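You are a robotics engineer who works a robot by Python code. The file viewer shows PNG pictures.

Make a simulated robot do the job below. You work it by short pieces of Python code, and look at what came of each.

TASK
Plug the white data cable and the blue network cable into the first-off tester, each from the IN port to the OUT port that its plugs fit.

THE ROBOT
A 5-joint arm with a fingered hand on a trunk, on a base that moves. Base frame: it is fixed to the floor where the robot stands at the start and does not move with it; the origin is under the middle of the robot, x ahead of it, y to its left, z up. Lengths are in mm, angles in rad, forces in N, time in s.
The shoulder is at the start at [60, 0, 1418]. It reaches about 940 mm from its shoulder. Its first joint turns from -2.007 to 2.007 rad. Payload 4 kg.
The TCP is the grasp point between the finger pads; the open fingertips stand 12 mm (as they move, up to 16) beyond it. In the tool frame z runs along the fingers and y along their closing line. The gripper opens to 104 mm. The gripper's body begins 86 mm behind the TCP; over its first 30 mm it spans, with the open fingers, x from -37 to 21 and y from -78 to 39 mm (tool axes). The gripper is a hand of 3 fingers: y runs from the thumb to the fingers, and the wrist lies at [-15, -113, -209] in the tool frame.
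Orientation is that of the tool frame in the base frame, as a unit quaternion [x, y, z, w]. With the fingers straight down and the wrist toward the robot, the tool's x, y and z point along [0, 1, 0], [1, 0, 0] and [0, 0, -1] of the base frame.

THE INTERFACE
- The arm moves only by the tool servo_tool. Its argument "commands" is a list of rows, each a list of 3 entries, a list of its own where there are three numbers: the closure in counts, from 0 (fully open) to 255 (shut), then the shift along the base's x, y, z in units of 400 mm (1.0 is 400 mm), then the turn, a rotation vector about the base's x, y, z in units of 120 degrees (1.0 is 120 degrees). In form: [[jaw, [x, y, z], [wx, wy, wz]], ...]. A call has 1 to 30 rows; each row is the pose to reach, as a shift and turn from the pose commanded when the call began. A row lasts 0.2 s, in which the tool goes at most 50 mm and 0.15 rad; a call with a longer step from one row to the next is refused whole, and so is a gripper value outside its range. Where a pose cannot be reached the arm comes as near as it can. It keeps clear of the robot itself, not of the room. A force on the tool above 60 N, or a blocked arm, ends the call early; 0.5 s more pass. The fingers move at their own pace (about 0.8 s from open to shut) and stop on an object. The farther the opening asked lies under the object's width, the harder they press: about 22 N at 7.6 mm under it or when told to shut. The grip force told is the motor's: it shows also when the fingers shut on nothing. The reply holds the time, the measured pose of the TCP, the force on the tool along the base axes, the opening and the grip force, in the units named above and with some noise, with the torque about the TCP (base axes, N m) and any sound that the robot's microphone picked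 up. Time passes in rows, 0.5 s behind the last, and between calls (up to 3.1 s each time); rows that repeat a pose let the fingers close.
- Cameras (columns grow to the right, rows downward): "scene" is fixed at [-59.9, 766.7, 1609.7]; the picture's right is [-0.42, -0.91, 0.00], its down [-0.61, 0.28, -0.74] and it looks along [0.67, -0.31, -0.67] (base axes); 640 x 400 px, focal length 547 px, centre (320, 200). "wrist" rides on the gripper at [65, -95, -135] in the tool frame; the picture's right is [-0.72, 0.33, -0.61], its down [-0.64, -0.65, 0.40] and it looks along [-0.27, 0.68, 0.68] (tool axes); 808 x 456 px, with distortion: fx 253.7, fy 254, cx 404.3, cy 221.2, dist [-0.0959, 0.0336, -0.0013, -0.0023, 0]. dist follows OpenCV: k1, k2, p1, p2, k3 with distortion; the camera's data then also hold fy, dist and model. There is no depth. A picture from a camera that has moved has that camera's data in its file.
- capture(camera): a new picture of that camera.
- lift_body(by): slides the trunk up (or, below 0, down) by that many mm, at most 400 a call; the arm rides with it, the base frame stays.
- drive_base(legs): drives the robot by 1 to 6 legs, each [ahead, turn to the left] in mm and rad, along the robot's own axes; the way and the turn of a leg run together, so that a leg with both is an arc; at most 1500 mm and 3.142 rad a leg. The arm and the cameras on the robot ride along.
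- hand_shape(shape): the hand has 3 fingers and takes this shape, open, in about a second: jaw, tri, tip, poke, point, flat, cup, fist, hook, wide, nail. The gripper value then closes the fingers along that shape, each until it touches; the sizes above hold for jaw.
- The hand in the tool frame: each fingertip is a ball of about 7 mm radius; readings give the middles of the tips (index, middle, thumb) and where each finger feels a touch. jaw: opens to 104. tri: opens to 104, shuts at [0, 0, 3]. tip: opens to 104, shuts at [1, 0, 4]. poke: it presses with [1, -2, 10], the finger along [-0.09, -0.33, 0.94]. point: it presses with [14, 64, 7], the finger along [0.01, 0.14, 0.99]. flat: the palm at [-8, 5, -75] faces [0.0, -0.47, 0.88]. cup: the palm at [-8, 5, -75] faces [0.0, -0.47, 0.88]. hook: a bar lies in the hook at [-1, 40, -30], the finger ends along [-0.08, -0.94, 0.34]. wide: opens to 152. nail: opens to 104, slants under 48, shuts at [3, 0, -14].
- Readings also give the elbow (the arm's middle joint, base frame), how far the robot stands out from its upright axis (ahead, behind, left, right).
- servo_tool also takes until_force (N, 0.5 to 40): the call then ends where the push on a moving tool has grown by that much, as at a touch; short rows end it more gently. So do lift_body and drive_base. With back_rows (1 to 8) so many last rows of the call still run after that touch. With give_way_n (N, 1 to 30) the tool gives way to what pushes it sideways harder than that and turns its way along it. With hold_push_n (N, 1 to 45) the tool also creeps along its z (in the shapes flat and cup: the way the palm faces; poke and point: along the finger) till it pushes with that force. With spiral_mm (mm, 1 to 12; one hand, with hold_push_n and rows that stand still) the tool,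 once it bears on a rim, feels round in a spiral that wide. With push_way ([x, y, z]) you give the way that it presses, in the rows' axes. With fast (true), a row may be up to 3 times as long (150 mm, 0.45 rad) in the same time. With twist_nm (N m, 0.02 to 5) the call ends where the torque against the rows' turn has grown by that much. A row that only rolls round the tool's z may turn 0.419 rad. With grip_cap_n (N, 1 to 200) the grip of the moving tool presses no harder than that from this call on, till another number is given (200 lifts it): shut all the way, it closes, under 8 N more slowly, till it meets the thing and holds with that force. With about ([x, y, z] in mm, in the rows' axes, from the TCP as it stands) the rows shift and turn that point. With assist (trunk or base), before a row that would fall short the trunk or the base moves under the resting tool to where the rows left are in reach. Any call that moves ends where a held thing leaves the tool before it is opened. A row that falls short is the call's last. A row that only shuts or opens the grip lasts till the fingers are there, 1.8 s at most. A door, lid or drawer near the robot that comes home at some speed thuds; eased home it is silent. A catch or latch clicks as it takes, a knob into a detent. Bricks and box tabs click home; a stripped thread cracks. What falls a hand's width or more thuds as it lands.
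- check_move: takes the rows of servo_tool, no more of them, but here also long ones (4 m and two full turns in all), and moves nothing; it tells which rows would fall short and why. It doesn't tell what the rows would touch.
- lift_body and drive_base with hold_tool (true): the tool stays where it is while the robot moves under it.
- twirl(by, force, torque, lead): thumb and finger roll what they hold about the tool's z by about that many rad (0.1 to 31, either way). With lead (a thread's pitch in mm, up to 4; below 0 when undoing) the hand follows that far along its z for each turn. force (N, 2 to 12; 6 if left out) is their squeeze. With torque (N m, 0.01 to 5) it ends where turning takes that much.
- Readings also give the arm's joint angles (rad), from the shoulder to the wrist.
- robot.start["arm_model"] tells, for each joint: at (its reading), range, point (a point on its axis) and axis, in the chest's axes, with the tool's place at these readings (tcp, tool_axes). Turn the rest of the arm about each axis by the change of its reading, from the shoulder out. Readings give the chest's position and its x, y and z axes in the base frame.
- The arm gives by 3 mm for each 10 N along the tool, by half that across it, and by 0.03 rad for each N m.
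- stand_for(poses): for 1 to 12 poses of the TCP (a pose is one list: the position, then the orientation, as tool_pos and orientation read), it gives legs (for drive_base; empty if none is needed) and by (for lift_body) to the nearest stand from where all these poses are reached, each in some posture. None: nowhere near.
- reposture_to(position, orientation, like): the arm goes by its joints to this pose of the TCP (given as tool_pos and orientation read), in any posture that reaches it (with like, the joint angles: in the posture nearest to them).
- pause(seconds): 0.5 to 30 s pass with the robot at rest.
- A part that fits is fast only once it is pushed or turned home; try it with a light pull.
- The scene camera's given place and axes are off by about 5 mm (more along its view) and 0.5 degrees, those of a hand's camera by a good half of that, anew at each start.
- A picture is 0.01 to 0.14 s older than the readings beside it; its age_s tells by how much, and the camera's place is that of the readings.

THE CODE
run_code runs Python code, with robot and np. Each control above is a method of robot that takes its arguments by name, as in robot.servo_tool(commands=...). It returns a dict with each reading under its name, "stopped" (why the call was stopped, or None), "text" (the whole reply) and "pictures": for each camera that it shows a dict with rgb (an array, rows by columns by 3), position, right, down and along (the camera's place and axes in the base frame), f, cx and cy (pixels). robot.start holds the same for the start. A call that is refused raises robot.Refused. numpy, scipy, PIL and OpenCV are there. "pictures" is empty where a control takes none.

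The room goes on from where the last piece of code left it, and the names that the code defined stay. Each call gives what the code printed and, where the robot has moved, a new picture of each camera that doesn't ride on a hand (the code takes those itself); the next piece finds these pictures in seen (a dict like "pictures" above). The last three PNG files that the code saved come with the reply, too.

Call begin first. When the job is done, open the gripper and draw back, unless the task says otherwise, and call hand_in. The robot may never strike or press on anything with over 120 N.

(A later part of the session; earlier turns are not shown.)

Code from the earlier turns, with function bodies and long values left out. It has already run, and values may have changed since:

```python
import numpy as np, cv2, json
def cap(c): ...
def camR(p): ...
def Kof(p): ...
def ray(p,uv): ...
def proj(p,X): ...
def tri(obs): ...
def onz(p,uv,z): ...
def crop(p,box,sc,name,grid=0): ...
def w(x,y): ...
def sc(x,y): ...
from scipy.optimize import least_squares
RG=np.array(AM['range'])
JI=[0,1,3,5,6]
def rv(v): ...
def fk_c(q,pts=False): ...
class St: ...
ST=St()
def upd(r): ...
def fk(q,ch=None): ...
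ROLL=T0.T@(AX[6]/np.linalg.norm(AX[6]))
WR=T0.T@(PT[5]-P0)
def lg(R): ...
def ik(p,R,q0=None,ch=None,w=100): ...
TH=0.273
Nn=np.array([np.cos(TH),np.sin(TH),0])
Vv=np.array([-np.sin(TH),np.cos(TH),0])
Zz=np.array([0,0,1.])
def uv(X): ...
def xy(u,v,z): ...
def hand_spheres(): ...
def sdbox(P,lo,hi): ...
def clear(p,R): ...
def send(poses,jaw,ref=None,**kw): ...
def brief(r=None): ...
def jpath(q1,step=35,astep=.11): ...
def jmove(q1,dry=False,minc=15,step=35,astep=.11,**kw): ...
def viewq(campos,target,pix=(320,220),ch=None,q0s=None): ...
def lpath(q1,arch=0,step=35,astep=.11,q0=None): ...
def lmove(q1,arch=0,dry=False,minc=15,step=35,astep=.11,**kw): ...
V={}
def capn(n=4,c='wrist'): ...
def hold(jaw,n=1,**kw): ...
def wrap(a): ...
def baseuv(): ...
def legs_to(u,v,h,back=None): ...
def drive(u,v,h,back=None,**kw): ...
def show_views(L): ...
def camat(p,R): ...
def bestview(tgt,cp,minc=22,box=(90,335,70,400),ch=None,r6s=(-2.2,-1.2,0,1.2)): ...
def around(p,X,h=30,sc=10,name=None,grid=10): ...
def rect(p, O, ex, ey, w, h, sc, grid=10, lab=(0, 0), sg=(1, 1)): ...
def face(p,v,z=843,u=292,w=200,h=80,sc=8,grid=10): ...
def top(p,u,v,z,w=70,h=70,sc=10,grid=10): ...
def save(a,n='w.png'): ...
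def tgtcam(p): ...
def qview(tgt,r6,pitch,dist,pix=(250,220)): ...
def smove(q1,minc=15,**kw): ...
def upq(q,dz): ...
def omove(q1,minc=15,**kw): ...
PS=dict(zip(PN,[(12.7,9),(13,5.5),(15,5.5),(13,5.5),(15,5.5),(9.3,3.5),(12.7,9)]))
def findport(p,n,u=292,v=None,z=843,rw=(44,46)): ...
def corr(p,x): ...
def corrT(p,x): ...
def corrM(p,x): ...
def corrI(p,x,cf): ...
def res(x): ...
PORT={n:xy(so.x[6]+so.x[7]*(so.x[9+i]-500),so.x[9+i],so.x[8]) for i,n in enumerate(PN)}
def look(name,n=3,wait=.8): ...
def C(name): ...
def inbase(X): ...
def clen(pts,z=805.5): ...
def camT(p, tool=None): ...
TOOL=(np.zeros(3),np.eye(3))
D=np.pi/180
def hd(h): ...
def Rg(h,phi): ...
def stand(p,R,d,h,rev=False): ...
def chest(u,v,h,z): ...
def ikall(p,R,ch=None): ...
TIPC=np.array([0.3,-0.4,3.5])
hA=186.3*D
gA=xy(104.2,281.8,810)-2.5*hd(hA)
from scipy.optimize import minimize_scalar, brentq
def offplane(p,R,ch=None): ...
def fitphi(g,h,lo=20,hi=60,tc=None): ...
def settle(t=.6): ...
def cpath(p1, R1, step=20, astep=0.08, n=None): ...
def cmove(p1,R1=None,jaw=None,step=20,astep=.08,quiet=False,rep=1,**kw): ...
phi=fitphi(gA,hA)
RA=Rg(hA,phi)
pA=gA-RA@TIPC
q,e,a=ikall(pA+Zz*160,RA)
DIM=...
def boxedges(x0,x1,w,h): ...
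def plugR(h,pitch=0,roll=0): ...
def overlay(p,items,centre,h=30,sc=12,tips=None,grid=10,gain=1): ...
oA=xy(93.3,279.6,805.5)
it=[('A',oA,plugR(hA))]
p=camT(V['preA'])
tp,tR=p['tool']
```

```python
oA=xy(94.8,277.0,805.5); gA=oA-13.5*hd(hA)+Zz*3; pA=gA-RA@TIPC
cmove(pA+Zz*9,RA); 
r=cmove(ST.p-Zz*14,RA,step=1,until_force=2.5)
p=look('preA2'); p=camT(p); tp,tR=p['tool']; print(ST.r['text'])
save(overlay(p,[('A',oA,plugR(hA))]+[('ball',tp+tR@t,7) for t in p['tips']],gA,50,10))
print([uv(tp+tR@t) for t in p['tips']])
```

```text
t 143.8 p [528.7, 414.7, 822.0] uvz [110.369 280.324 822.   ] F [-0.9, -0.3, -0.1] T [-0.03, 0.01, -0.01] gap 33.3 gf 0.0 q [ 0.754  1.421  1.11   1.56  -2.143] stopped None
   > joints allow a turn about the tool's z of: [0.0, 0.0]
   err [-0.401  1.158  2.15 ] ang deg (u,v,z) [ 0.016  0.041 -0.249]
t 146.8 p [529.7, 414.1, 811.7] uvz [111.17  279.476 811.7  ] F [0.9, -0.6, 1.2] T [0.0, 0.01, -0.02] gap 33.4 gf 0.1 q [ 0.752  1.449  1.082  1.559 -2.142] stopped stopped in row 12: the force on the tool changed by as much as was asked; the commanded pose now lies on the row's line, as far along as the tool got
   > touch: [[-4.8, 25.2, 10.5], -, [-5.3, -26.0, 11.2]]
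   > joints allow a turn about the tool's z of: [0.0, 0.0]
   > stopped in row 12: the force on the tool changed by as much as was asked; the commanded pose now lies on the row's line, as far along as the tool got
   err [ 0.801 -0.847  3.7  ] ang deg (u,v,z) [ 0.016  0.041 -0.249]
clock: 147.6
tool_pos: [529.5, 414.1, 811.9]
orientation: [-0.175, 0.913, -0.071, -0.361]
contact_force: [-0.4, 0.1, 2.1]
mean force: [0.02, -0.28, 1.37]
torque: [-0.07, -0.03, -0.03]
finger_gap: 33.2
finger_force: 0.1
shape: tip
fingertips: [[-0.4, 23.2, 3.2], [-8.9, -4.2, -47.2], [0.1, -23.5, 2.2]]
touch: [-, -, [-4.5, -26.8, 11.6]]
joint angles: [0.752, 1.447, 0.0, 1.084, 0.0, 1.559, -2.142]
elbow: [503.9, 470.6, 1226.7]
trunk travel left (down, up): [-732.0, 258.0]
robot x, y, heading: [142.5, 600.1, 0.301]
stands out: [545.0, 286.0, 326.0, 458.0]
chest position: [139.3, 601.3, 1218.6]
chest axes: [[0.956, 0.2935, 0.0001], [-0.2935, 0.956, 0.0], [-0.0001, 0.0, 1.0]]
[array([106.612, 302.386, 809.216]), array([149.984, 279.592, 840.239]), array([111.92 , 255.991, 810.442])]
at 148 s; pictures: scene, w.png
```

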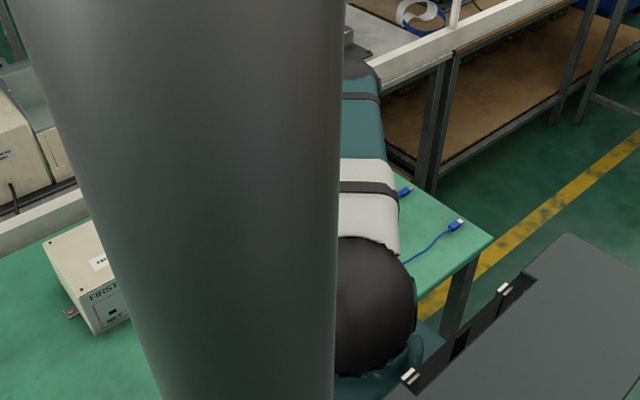

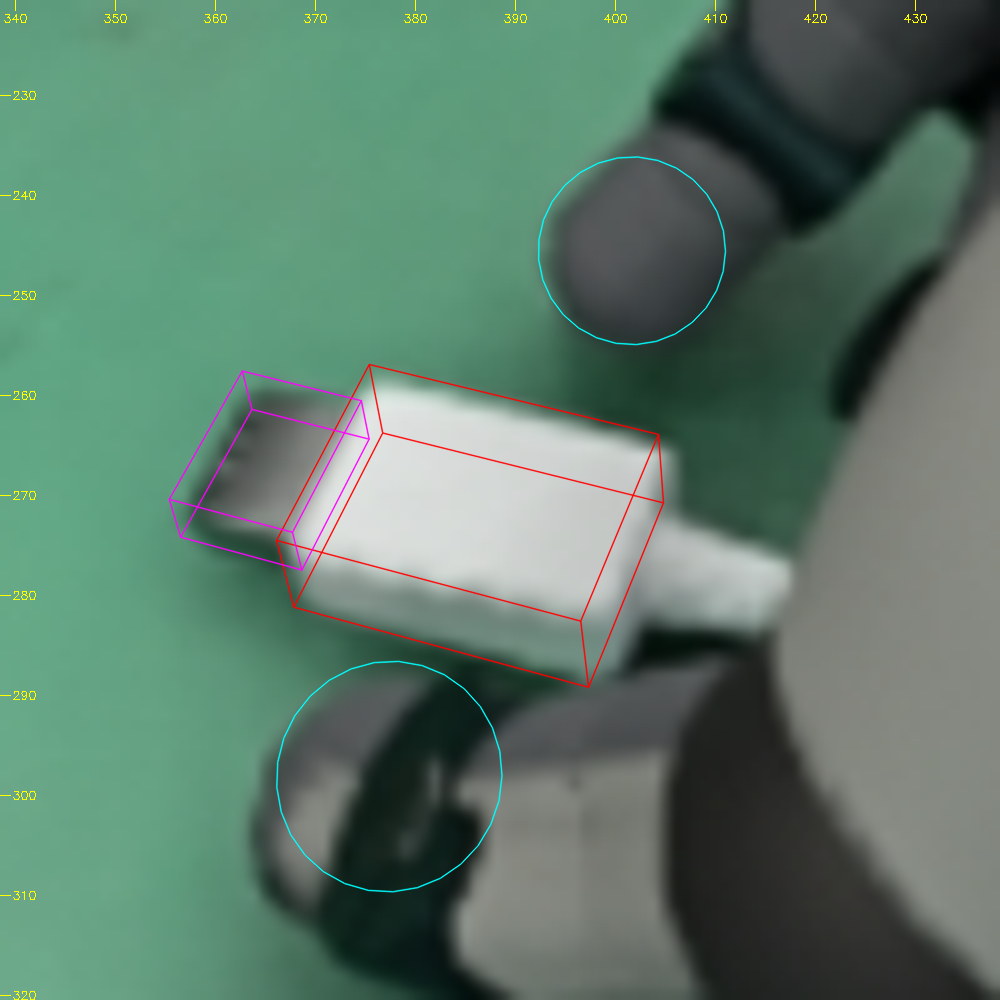

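```python
ZT=800.7
r=send([(ST.p,ST.R)]*4,[190,205,225,255]); r=hold(255,3); brief(); print(r['fingertips'])
p=look('gA'); p=camT(p); tp,tR=p['tool']
a=overlay(p,[('A',oA,plugR(hA))]+[('ball',tp+tR@t,7) for t in p['tips']],gA,40,10)
print([uv(tp+tR@t) for t in p['tips']])
cmove(ST.p+Zz*20,RA,step=4); print(ST.r['fingertips'])
p=look('gA2'); p=camT(p); tp2,tR2=p['tool']; 
b=overlay(p,[('A',tp2+tR2@tR.T@(oA-tp),tR2@tR.T@plugR(hA))]+[('ball',tp2+tR2@t,7) for t in p['tips']],tp2+tR2@tR.T@(gA-tp),40,10)
save(np.hstack([a,b]))
```

```text
t 149.9 p [528.9, 413.5, 813.7] uvz [110.238 279.114 813.7  ] F [0.8, -1.0, 3.7] T [-0.04, -0.03, 0.0] gap 16.7 gf 21.4 q [ 0.756  1.447  1.082  1.56  -2.142] stopped None
   > mean force: [0.64, -0.33, 3.78]
   > touch: [[-0.9, 6.4, 8.5], -, [-2.3, -8.2, 7.0]]
   > joints allow a turn about the tool's z of: [0.0, 0.0]
[[4.2, 9.1, 0.8], [-8.4, -3.1, -57.6], [2.4, -7.1, 0.7]]
[array([105.725, 287.891, 815.966]), array([155.841, 280.943, 850.001]), array([108.785, 271.92 , 814.846])]
t 152.2 p [528.2, 414.4, 831.8] uvz [109.806 280.17  831.8  ] F [-0.7, 0.7, -0.9] T [-0.01, -0.01, 0.02] gap 17.4 gf 10.0 q [ 0.754  1.388  1.143  1.559 -2.15 ] stopped None
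   > touch: [[-3.1, 7.2, 8.5], -, [-3.8, -9.5, 8.1]]
   > joints allow a turn about the tool's z of: [0.0, 0.0]
   err [-0.458  0.959 -1.9  ] ang deg (u,v,z) [ 0.219 -0.338  0.028]
[[2.2, 7.8, 0.4], [-8.4, -1.6, -58.9], [1.1, -7.9, 0.3]]
at 153 s; pictures: scene, w.png
```

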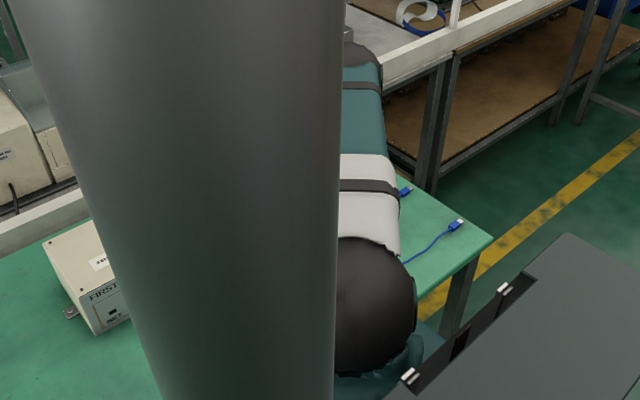

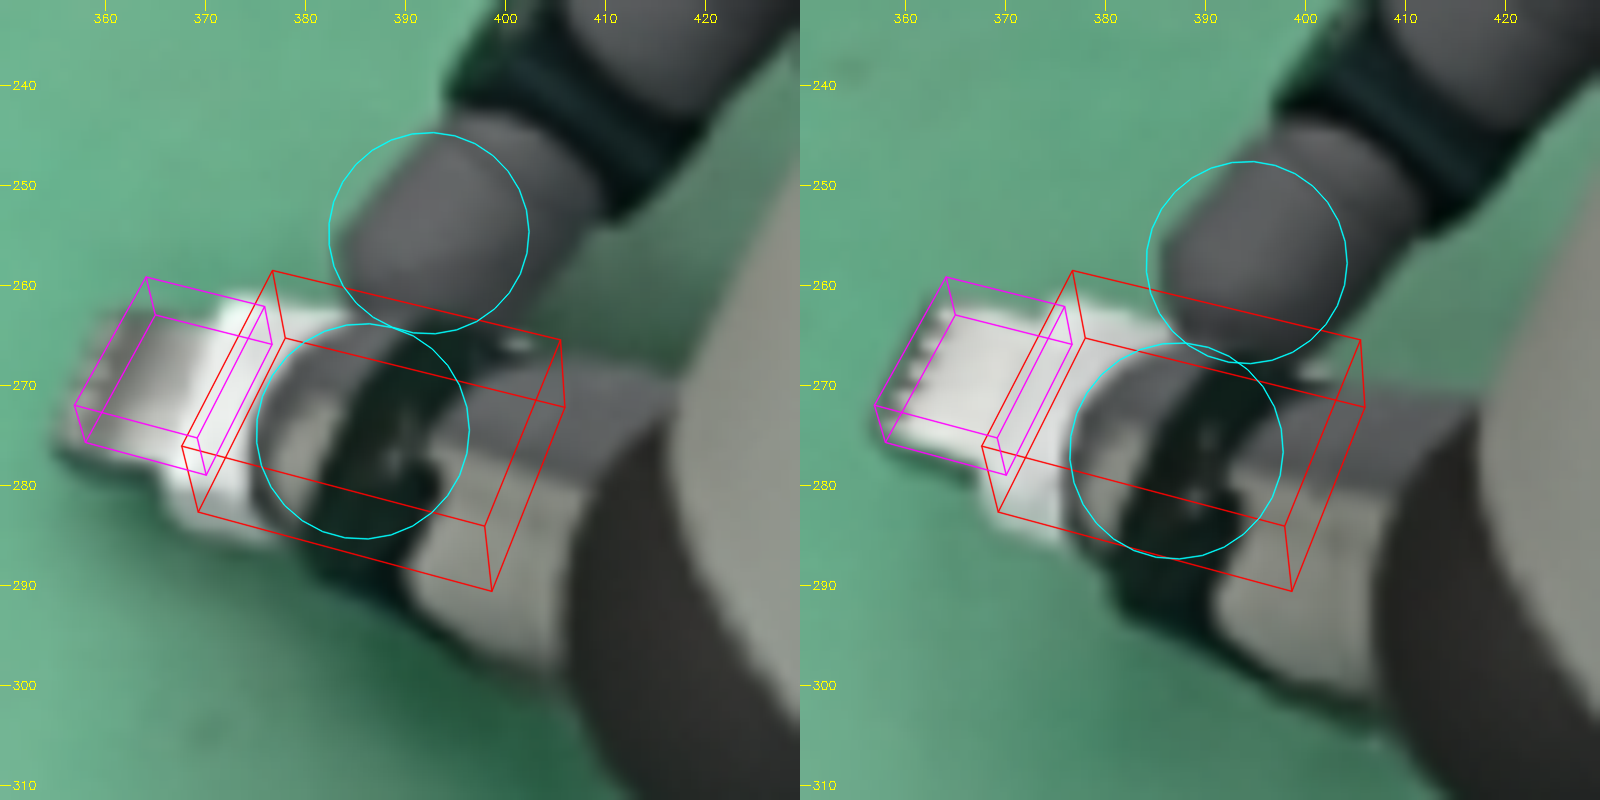

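```python
r=cmove(ST.p-Zz*20,RA,step=1.5,until_force=2)
r=hold(170,3); brief()
cmove(ST.p+Zz*35,RA)
upd(robot.hand_shape(shape='nail')); r=hold(180,3); print(r['finger_gap'],r['fingertips'])
p=look('preA3'); p=camT(p); tp,tR=p['tool']
crop(p,(250,130,550,380),4,'w2.png',20)
save(overlay(p,[('A',oA,plugR(hA))]+[('ball',tp+tR@t,7) for t in p['tips']],gA+Zz*15,50,10))
```

```text
t 156.4 p [530.0, 414.8, 814.8] uvz [111.647 280.069 814.8  ] F [-0.8, 0.1, 1.5] T [0.07, 0.0, -0.02] gap 16.4 gf 12.4 q [ 0.754  1.436  1.093  1.559 -2.15 ] stopped stopped in row 14: the force on the tool changed by as much as was asked; the commanded pose now lies on the row's line, as far along as the tool got
   > touch: [[-3.1, 6.6, 7.9], -, [-3.8, -7.9, 7.6]]
   > joints allow a turn about the tool's z of: [0.0, 0.0]
   > stopped in row 14: the force on the tool changed by as much as was asked; the commanded pose now lies on the row's line, as far along as the tool got
   err [ 1.718 -0.169  3.1  ] ang deg (u,v,z) [ 0.219 -0.338  0.028]
t 157.7 p [530.1, 414.7, 814.4] uvz [111.717 279.946 814.4  ] F [0.1, -0.3, 1.0] T [0.02, -0.02, 0.01] gap 36.0 gf 0.0 q [ 0.754  1.438  1.093  1.559 -2.15 ] stopped None
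   > mean force: [-0.01, 0.52, 0.73]
   > joints allow a turn about the tool's z of: [0.0, 0.0]
t 158.6 p [528.2, 415.1, 848.6] uvz [109.995 280.844 848.6  ] F [-0.4, -0.2, -0.1] T [0.0, -0.02, -0.02] gap 36.0 gf 0.0 q [ 0.754  1.346  1.178  1.567 -2.14 ] stopped None
   > joints allow a turn about the tool's z of: [0.0, 0.0]
   err [-1.722  0.897 -0.8  ] ang deg (u,v,z) [-0.029  0.003 -0.373]
30.9 [[1.7, 22.6, -13.4], [-9.1, -3.5, -46.7], [1.7, -23.4, -15.0]]
at 163 s; pictures: scene, w2.png, w.png
```

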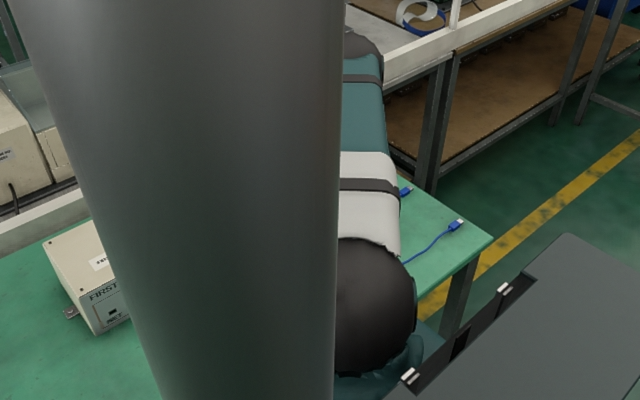

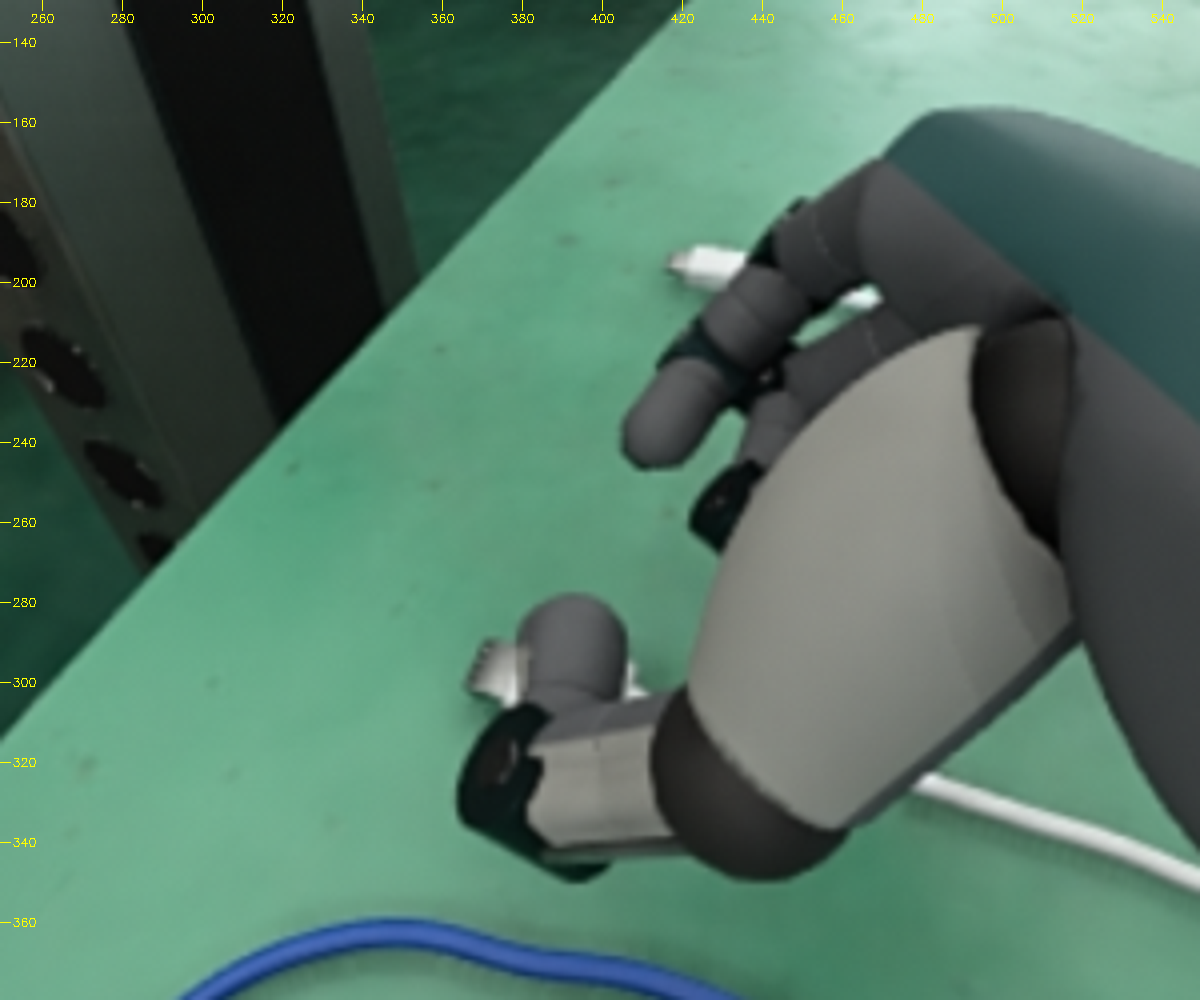

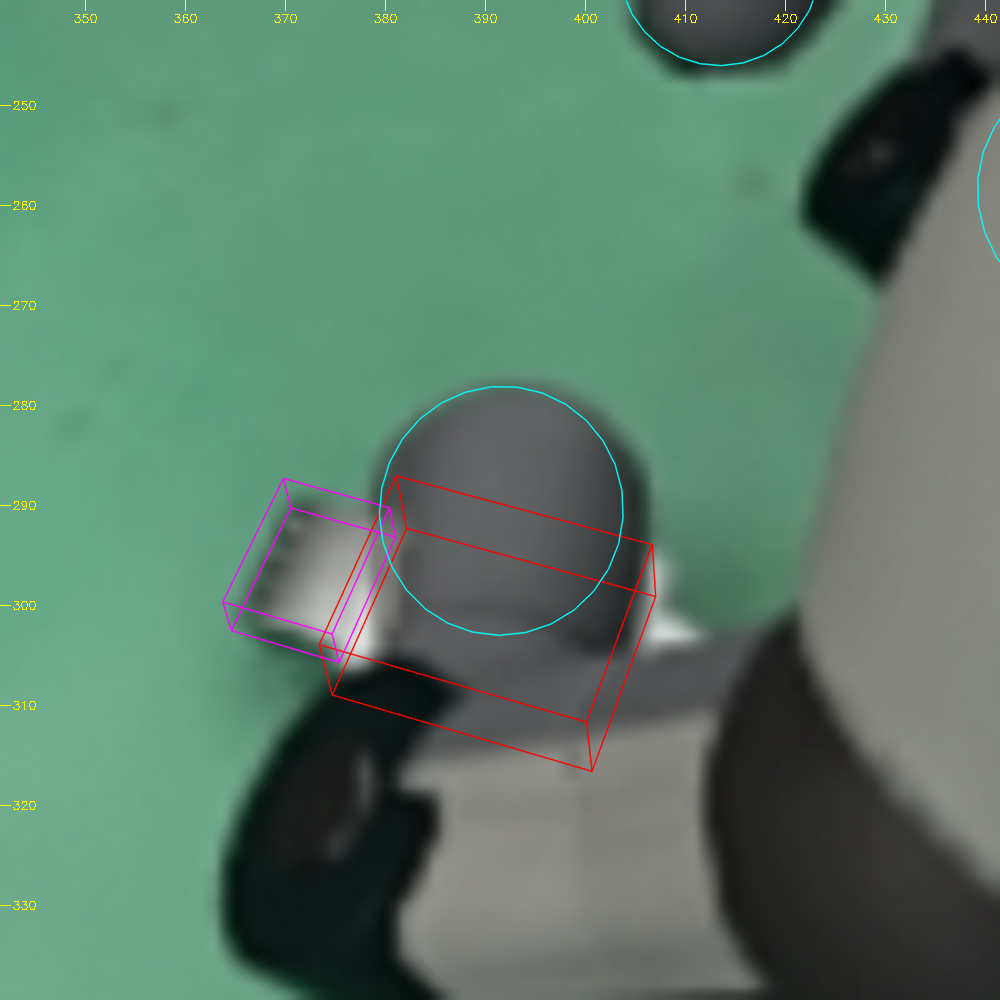

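```python
NAILC=np.array([2.3,-0.3,-14.3])
oA=xy(96.7,276.7,804.7); gA=oA-15*hd(hA)+Zz*3
phi=fitphi(gA,hA,tc=NAILC); print(phi/D); RA=Rg(hA,phi); pA=gA-RA@NAILC
def fine(p1,R1,n=2,tol=.5,quiet=True):
    for i in range(n):
        cmove(p1,R1,quiet=True,rep=2); 
        if np.linalg.norm(ST.p-p1)<tol: break
    brief(); print('   err',uv(ST.p)-uv(p1),'ang deg (u,v,z)',np.array([Nn,Vv,Zz])@lg(ST.R@R1.T)/D)
cmove(pA+Zz*30,RA,quiet=True); fine(pA+Zz*8,RA)
r=cmove(ST.p-Zz*12,RA,step=1,until_force=2.5)
def shot(name,items,centre,h=45,sc=10,gain=1):
    p=camT(look(name)); tp,tR=p['tool']
    return overlay(p,items+[('ball',tp+tR@t,7) for t in p['tips']],centre,h,sc,gain=gain)
save(shot('preA4',[('A',oA,plugR(hA))],gA)); print(ST.r['text'])
print([uv(ST.p+ST.R@t) for t in ST.r['fingertips']])
```

```text
41.08959557781918
t 165.0 p [522.7, 410.9, 803.3] uvz [103.566 278.282 803.3  ] F [0.5, 0.5, 0.9] T [0.01, 0.0, -0.01] gap 31.1 gf 0.0 q [ 0.77   1.438  1.117  1.508 -2.18 ] stopped None
   > mean force: [-0.12, -0.21, -0.03]
   > joints allow a turn about the tool's z of: [0.0, 0.0]
   err [-0.391  0.479 -0.111] ang deg (u,v,z) [-0.055 -0.296 -0.009]
t 167.4 p [524.0, 409.8, 797.3] uvz [104.522 276.872 797.3  ] F [0.1, 0.1, 2.0] T [-0.04, -0.06, -0.02] gap 31.2 gf 0.1 q [ 0.77   1.461  1.089  1.518 -2.178] stopped stopped in row 9: the force on the tool changed by as much as was asked; the commanded pose now lies on the row's line, as far along as the tool got
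   > joints allow a turn about the tool's z of: [0.0, 0.0]
   > stopped in row 9: the force on the tool changed by as much as was asked; the commanded pose now lies on the row's line, as far along as the tool got
   err [ 0.955 -1.41   6.   ] ang deg (u,v,z) [0.228 0.044 0.015]
clock: 168.2
tool_pos: [523.8, 409.7, 797.4]
orientation: [-0.178, 0.919, -0.065, -0.345]
contact_force: [-1.5, -0.8, 2.5]
mean force: [-0.56, -1.11, 2.59]
torque: [-0.12, -0.1, -0.07]
finger_gap: 30.6
finger_force: 0.1
shape: nail
fingertips: [[2.1, 22.2, -13.8], [-9.1, -3.5, -46.7], [2.1, -23.9, -15.0]]
joint angles: [0.77, 1.461, 0.0, 1.091, 0.0, 1.517, -2.176]
elbow: [499.0, 464.1, 1218.8]
trunk travel left (down, up): [-732.0, 258.0]
robot x, y, heading: [142.4, 600.1, 0.301]
stands out: [534.0, 286.0, 326.0, 462.0]
chest position: [139.2, 601.2, 1218.6]
chest axes: [[0.956, 0.2935, 0.0001], [-0.2935, 0.956, 0.0], [-0.0001, -0.0001, 1.0]]
[array([109.354, 299.671, 809.252]), array([142.036, 277.317, 826.587]), array([115.125, 253.924, 810.001])]
at 168 s; pictures: scene, w.png
```

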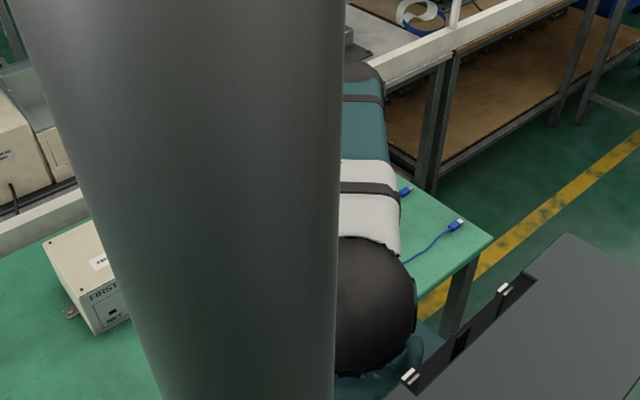

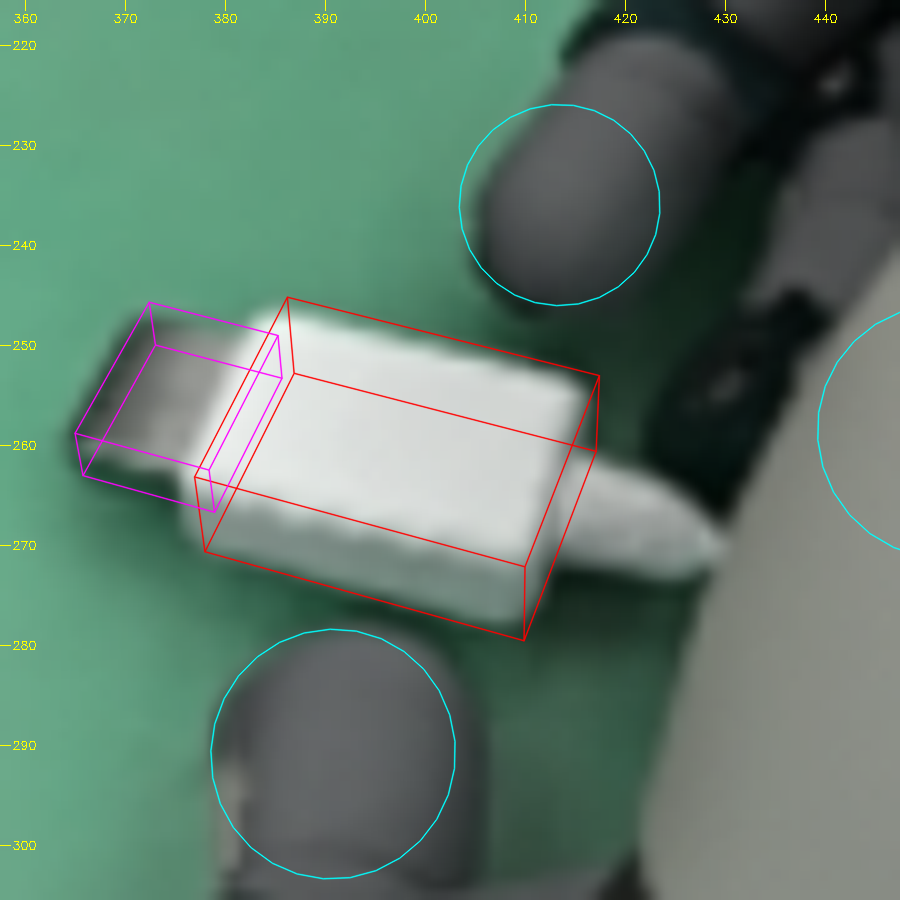

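```python
r=hold(255,3,grip_cap_n=6); brief(); print(r['fingertips'])
a=shot('g1',[('A',oA,plugR(hA))],gA,40)
r=hold(255,3,grip_cap_n=14); brief(); print(r['fingertips'])
b=shot('g2',[('A',oA,plugR(hA))],gA,40)
save(np.hstack([a,b]))
print([uv(ST.p+ST.R@t) for t in ST.r['fingertips']])
```

```text
t 170.3 p [524.2, 409.4, 799.3] uvz [104.606 276.433 799.3  ] F [2.3, -1.5, 4.9] T [0.0, -0.01, 0.0] gap 6.8 gf 5.6 q [ 0.77   1.461  1.087  1.522 -2.18 ] stopped None
   > mean force: [0.12, -0.54, 2.53]
   > touch: [[-0.7, 2.9, -7.5], -, [0.2, -12.5, -9.0]]
   > joints allow a turn about the tool's z of: [0.0, 0.0]
[[2.9, 8.7, -11.6], [-8.4, -4.2, -53.4], [3.0, -18.4, -14.1]]
t 171.9 p [522.9, 409.9, 798.1] uvz [103.489 277.265 798.1  ] F [-1.6, -1.1, 6.2] T [0.07, -0.02, 0.02] gap 4.1 gf 14.4 q [ 0.77   1.461  1.089  1.522 -2.18 ] stopped None
   > mean force: [0.29, -0.43, 4.29]
   > touch: [[-0.2, 4.2, -7.4], -, [0.6, -11.5, -6.9]]
   > joints allow a turn about the tool's z of: [0.0, 0.0]
[[3.4, 8.2, -10.2], [-8.9, -2.5, -58.5], [4.4, -16.0, -13.6]]
[array([106.762, 285.905, 807.966]), array([148.77 , 279.578, 836.143]), array([110.884, 261.992, 811.032])]
at 173 s; pictures: scene, w.png
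```

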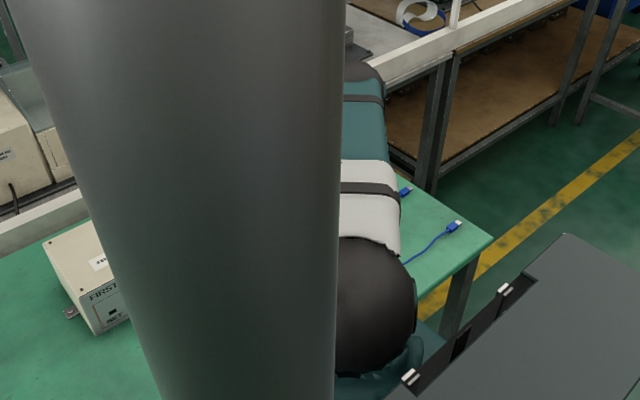

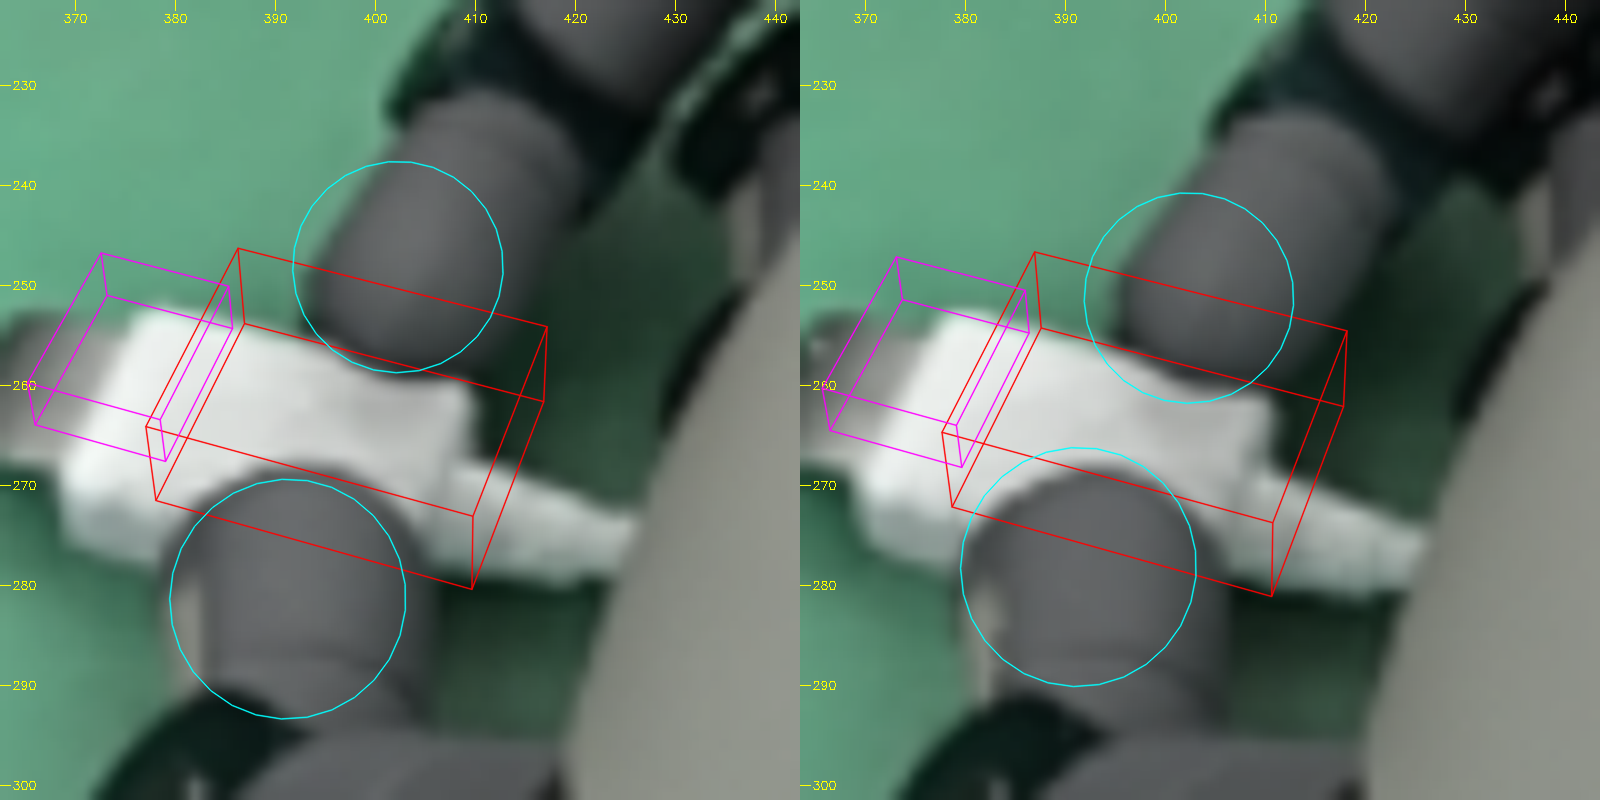

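```python
def rel(dp,w=None,jaw=None,step=10,astep=.08,rep=1,n=None,quiet=False,about=None,**kw):
    # relative move of the commanded pose; dp in base axes, w rotation vector; about = point in tool frame that dp refers to
    pf,Rf=fk(ST.q); w=np.zeros(3) if w is None else np.array(w,float); dp=np.array(dp,float); ab=np.zeros(3) if about is None else np.array(about,float)
    if n is None: n=max(1,int(np.ceil(np.linalg.norm(dp)/step)),int(np.ceil(np.linalg.norm(w)/astep)))
    q=ST.q; ps=[(pf,Rf)]; lo,hi=RG[JI,0]+.005,RG[JI,1]-.005
    for i in range(1,n+1):
        Rt=rv(w*i/n)@Rf; pt=pf+Rf@ab+dp*i/n
        def f(q):
            pp,RR=fk(q); return np.r_[pp+RR@ab-pt,20*lg(RR@Rt.T)]
        so=least_squares(f,np.clip(q,lo+1e-4,hi-1e-4),bounds=(lo,hi)); q=so.x; assert np.linalg.norm(so.fun[:3])<1,so.fun; ps.append(fk(q))
    i=0
    while i<len(ps)-1:
        seg=ps[i+1:i+31-rep]; r=send(seg+[seg[-1]]*rep,ST.jaw if jaw is None else jaw,ref=ps[i],**kw); i+=len(seg)
        if r['stopped']: break
    if not quiet: brief()
    return r
rel(Zz*25,step=4); print(ST.r['fingertips'])
def inhand(name,items,centre=(8,-4,0),h=40,sc=10,gain=1):
    p=camT(look(name),TOOL); return overlay(p,items,np.array(centre,float),h,sc,gain=gain)
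def handR(phi,yaw=0,roll=0):
    c,s_=np.cos(phi),np.sin(phi); R=np.array([[c,0,s_],[0,-1,0],[s_,0,-c]]).T
    return R@rv([0,0,yaw])@rv([roll,0,0])
Rh=handR(phi); oh=np.array([.2,-3.7,-7.3])+Rh@[14,0,1]
a=inhand('h1',[('A',oh,Rh)])
r=hold(255,3,grip_cap_n=22); brief(); print(r['fingertips'])
b=inhand('h2',[('A',oh,Rh)]); save(np.hstack([a,b])); brief()
crop(V['h2'],(0,0,808,456),2,'w2.png',50);
```

```text
t 174.5 p [524.3, 409.8, 823.1] uvz [104.81  276.791 823.1  ] F [-0.1, 0.4, 0.2] T [0.01, 0.03, -0.02] gap 4.0 gf 14.1 q [ 0.768  1.391  1.155  1.525 -2.178] stopped None
   > touch: [[-0.8, 3.5, -6.4], -, [1.1, -11.6, -6.3]]
   > joints allow a turn about the tool's z of: [0.0, 0.0]
[[3.4, 8.2, -10.2], [-8.9, -2.5, -58.5], [4.4, -16.0, -13.6]]
t 176.1 p [524.3, 409.9, 823.0] uvz [104.837 276.888 823.   ] F [-0.2, -0.1, 0.0] T [0.0, -0.01, 0.01] gap 4.5 gf 9.7 q [ 0.768  1.391  1.154  1.527 -2.178] stopped None
   > mean force: [-0.06, 0.21, -0.46]
   > touch: [[-0.2, 4.1, -7.0], -, [1.1, -12.3, -6.0]]
   > joints allow a turn about the tool's z of: [0.0, 0.0]
[[3.4, 8.2, -10.2], [-8.7, -1.7, -58.9], [4.4, -16.0, -13.6]]
t 176.9 p [524.3, 409.9, 823.0] uvz [104.837 276.888 823.   ] F [-0.4, -0.5, 0.8] T [0.0, 0.03, -0.02] gap 4.5 gf 9.8 q [ 0.768  1.391  1.154  1.527 -2.178] stopped None
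   > mean force: [0.16, 0.34, -0.23]
   > touch: [[-0.1, 3.3, -7.7], -, [0.6, -12.0, -7.0]]
at 177 s; pictures: scene, w.png, w2.png
```

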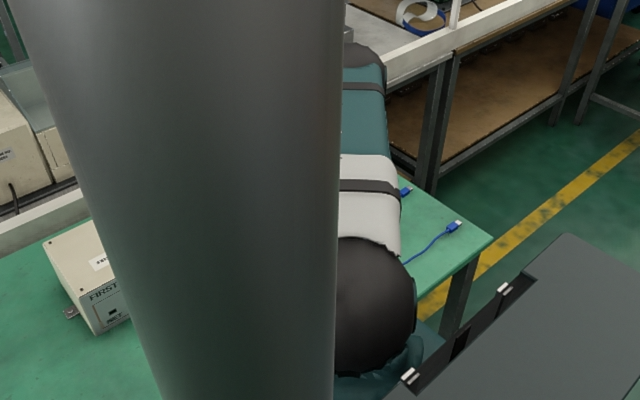

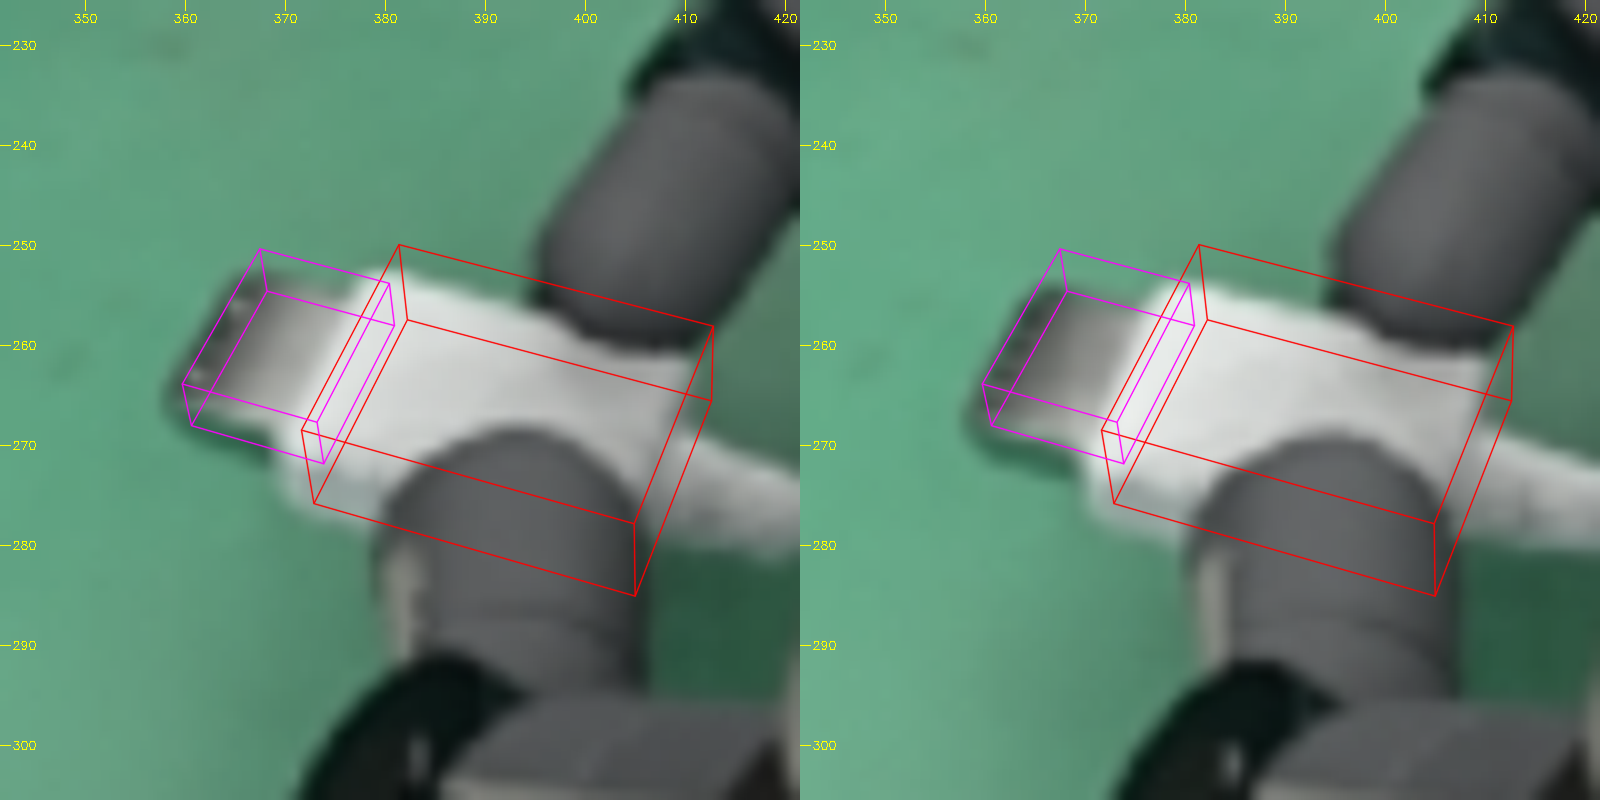

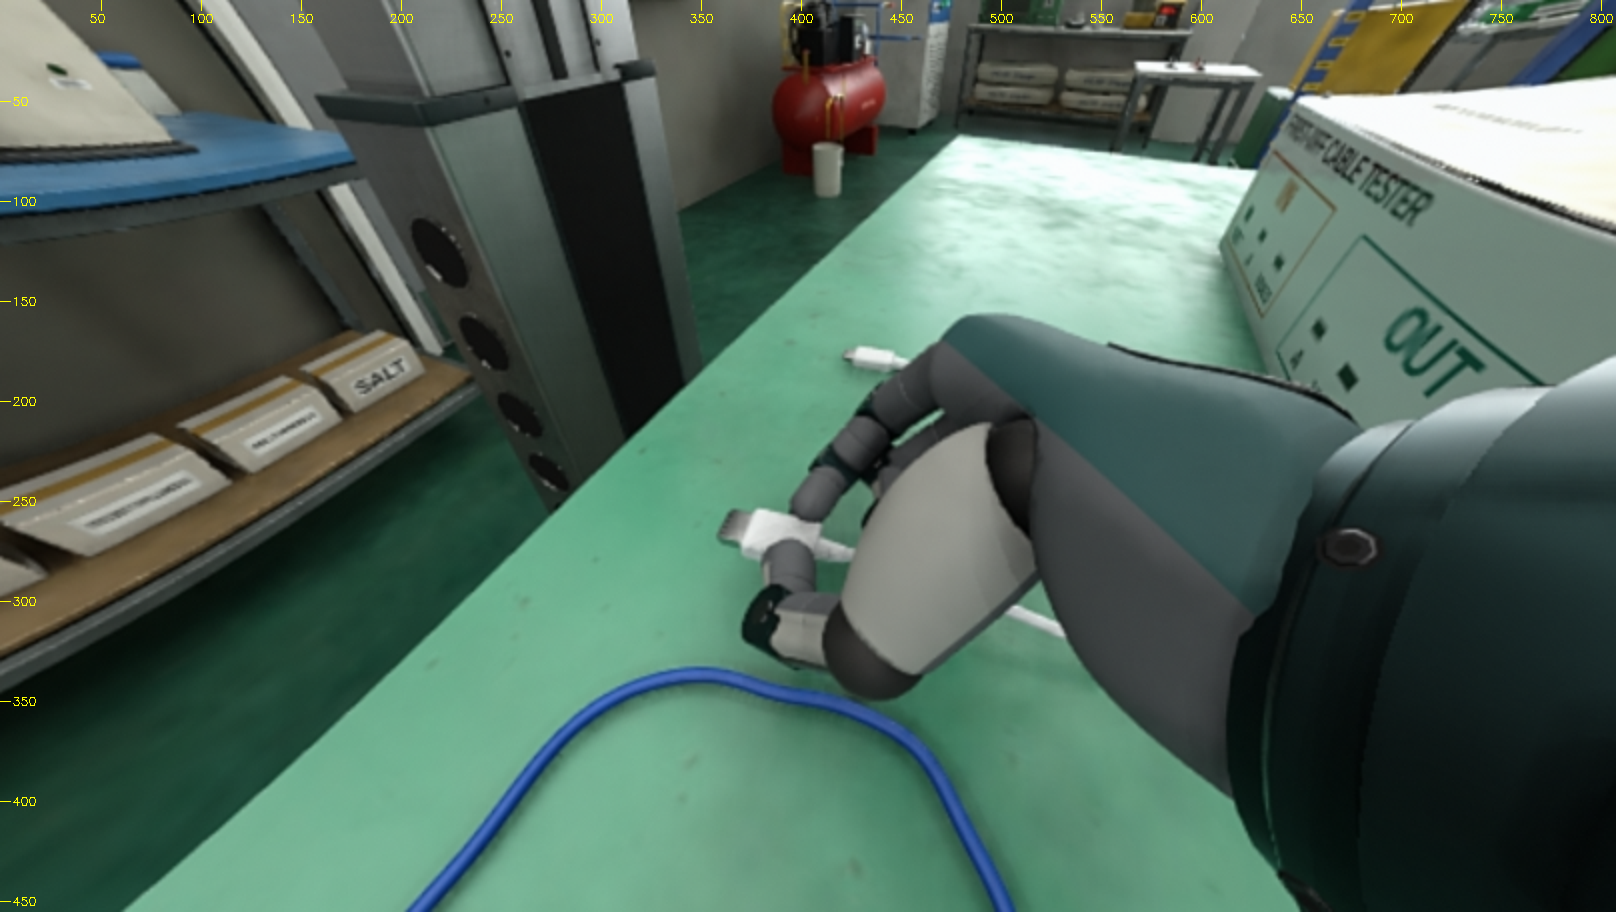

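```python
hold(255,1,grip_cap_n=12)
PD=Rh[:,0].copy()
def Rvert(h,tilt=0,az=0):
    # roll axis straight down (or tilted toward azimuth az), plug heading h
    a=ROLL/np.linalg.norm(ROLL); b=PD-a*(PD@a); b/=np.linalg.norm(b); Mt=np.array([a,b,np.cross(a,b)]).T
    A=-Zz; B=hd(h); Mw=np.array([A,B,np.cross(A,B)]).T
    return rv(np.cross(hd(az),Zz)*tilt)@Mw@Mt.T
def heading(): d=ST.R@PD; return np.arctan2(d@Vv,d@Nn)/D,np.arcsin(d[2])/D
rel(Zz*70,step=12)
q,e,a=ik(xy(130,320,920),Rvert(165*D)); print(q,e,a)
lmove(q,step=15,astep=.06); print(heading())
a=inhand('h3',[('A',oh,Rh)]); save(a); crop(V['h3'],(0,0,808,456),2,'w2.png',50);
```

```text
t 179.3 p [522.1, 411.7, 891.6] uvz [103.204 279.214 891.6  ] F [-0.4, 0.1, -0.4] T [0.01, 0.02, -0.01] gap 4.3 gf 5.7 q [ 0.77   1.21   1.306  1.557 -2.18 ] stopped None
   > touch: [[-1.0, 3.6, -5.9], -, [-1.3, -12.0, -5.1]]
   > joints allow a turn about the tool's z of: [0.0, 0.0]
[ 0.65   0.626  2.141  0.374 -1.451] 6.262810250984193e-07 8.156220058683748e-05
rows 20 min clear [85.352 94.352] err 0.0
t 184.2 p [539.1, 457.1, 921.3] uvz [131.815 318.349 921.3  ] F [-0.2, 0.9, 1.0] T [0.0, -0.01, -0.01] gap 4.8 gf 5.5 q [ 0.651  0.625  2.138  0.377 -1.452] stopped None
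   > touch: [[-1.2, 4.1, -6.3], -, [-0.9, -11.6, -5.7]]
   > joints allow a turn about the tool's z of: [0.0, -0.349]
(np.float64(165.22853712951613), np.float64(-31.85254683075353))
at 185 s; pictures: scene, w.png, w2.png
```

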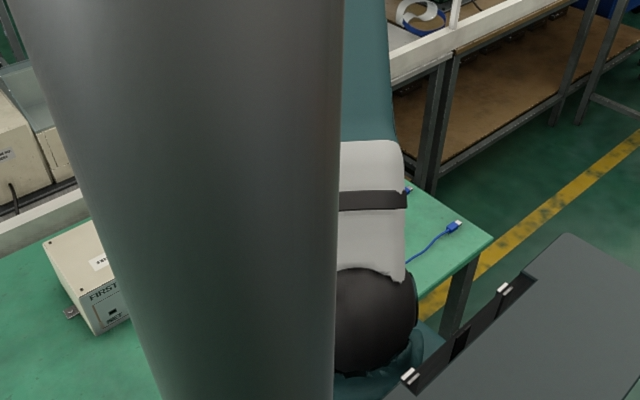

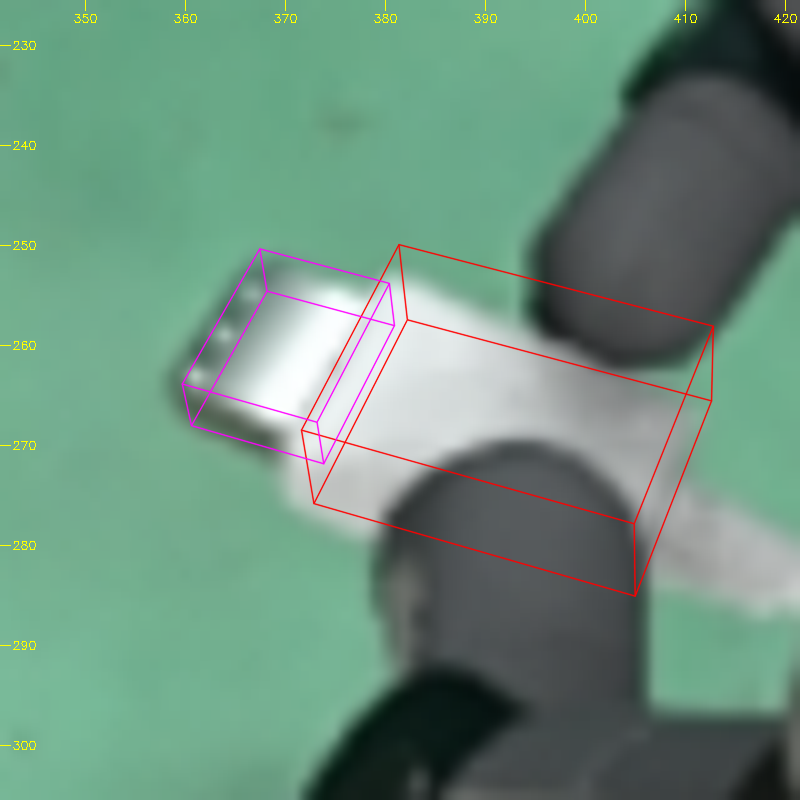

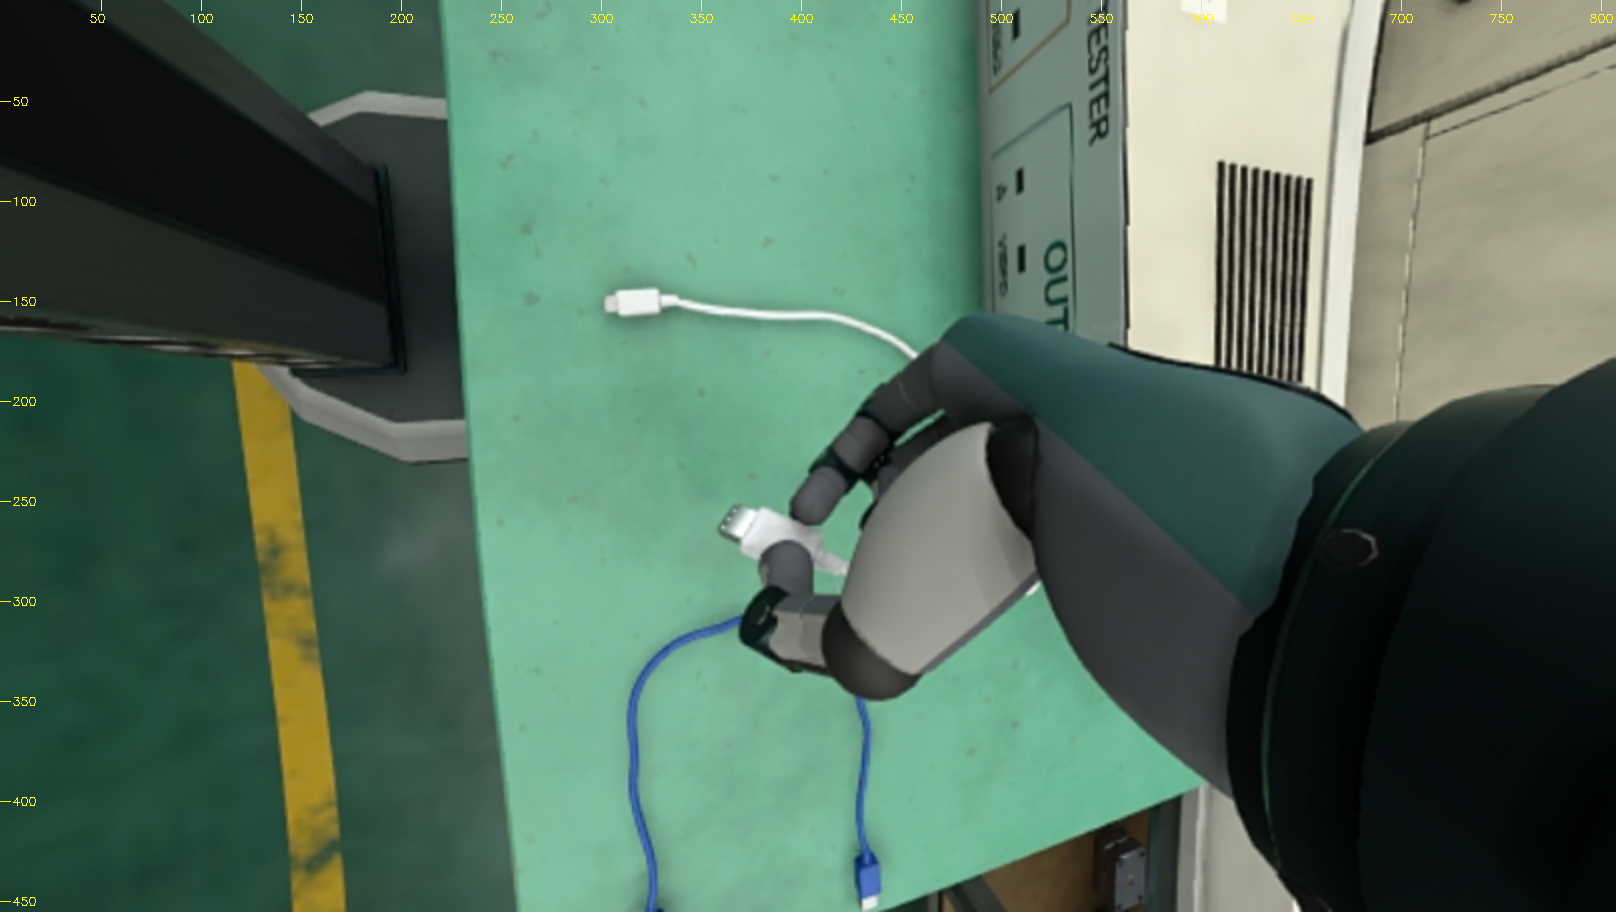

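```python
rel(-Zz*75,step=12)
a=inhand('h4',[('A',oh,Rh)],h=35,sc=7)
ims=[a]
for c in (22,200):
    r=hold(255,3,grip_cap_n=c); brief(); ims.append(inhand('h4',[('A',oh,Rh)],h=35,sc=7)); print(ST.r['finger_force'],ST.r['fingertips'])
save(np.hstack(ims))
```

```text
t 186.7 p [538.0, 456.8, 847.3] uvz [130.675 318.357 847.3  ] F [0.2, 0.5, -0.3] T [0.02, 0.0, 0.0] gap 4.8 gf 5.2 q [ 0.654  0.836  2.075  0.227 -1.454] stopped None
   > touch: [[-1.1, 4.0, -6.5], -, [-0.6, -12.3, -4.9]]
   > joints allow a turn about the tool's z of: [0.0, -0.349]
t 188.2 p [537.8, 456.8, 847.6] uvz [130.483 318.411 847.6  ] F [-0.6, 0.0, 0.1] T [0.02, -0.03, -0.02] gap 4.0 gf 9.4 q [ 0.654  0.836  2.077  0.227 -1.456] stopped None
   > mean force: [0.24, 0.44, -0.05]
   > touch: [[-1.3, 4.9, -5.6], -, [-0.6, -11.2, -5.4]]
   > joints allow a turn about the tool's z of: [0.0, -0.349]
9.7 [[2.7, 8.3, -10.7], [-9.2, -1.6, -58.0], [3.6, -17.4, -13.1]]
t 189.7 p [537.8, 456.8, 847.6] uvz [130.483 318.411 847.6  ] F [-0.9, -1.1, -0.6] T [0.02, 0.0, -0.01] gap 4.0 gf 9.9 q [ 0.654  0.836  2.077  0.227 -1.456] stopped None
   > mean force: [0.06, 0.09, 0.16]
   > touch: [[-0.5, 3.8, -6.5], -, [-1.7, -11.4, -4.4]]
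   > joints allow a turn about the tool's z of: [0.0, -0.349]
10.2 [[2.7, 8.3, -10.7], [-9.2, -1.6, -58.0], [3.6, -17.4, -13.1]]
at 191 s; pictures: scene, w.png
```

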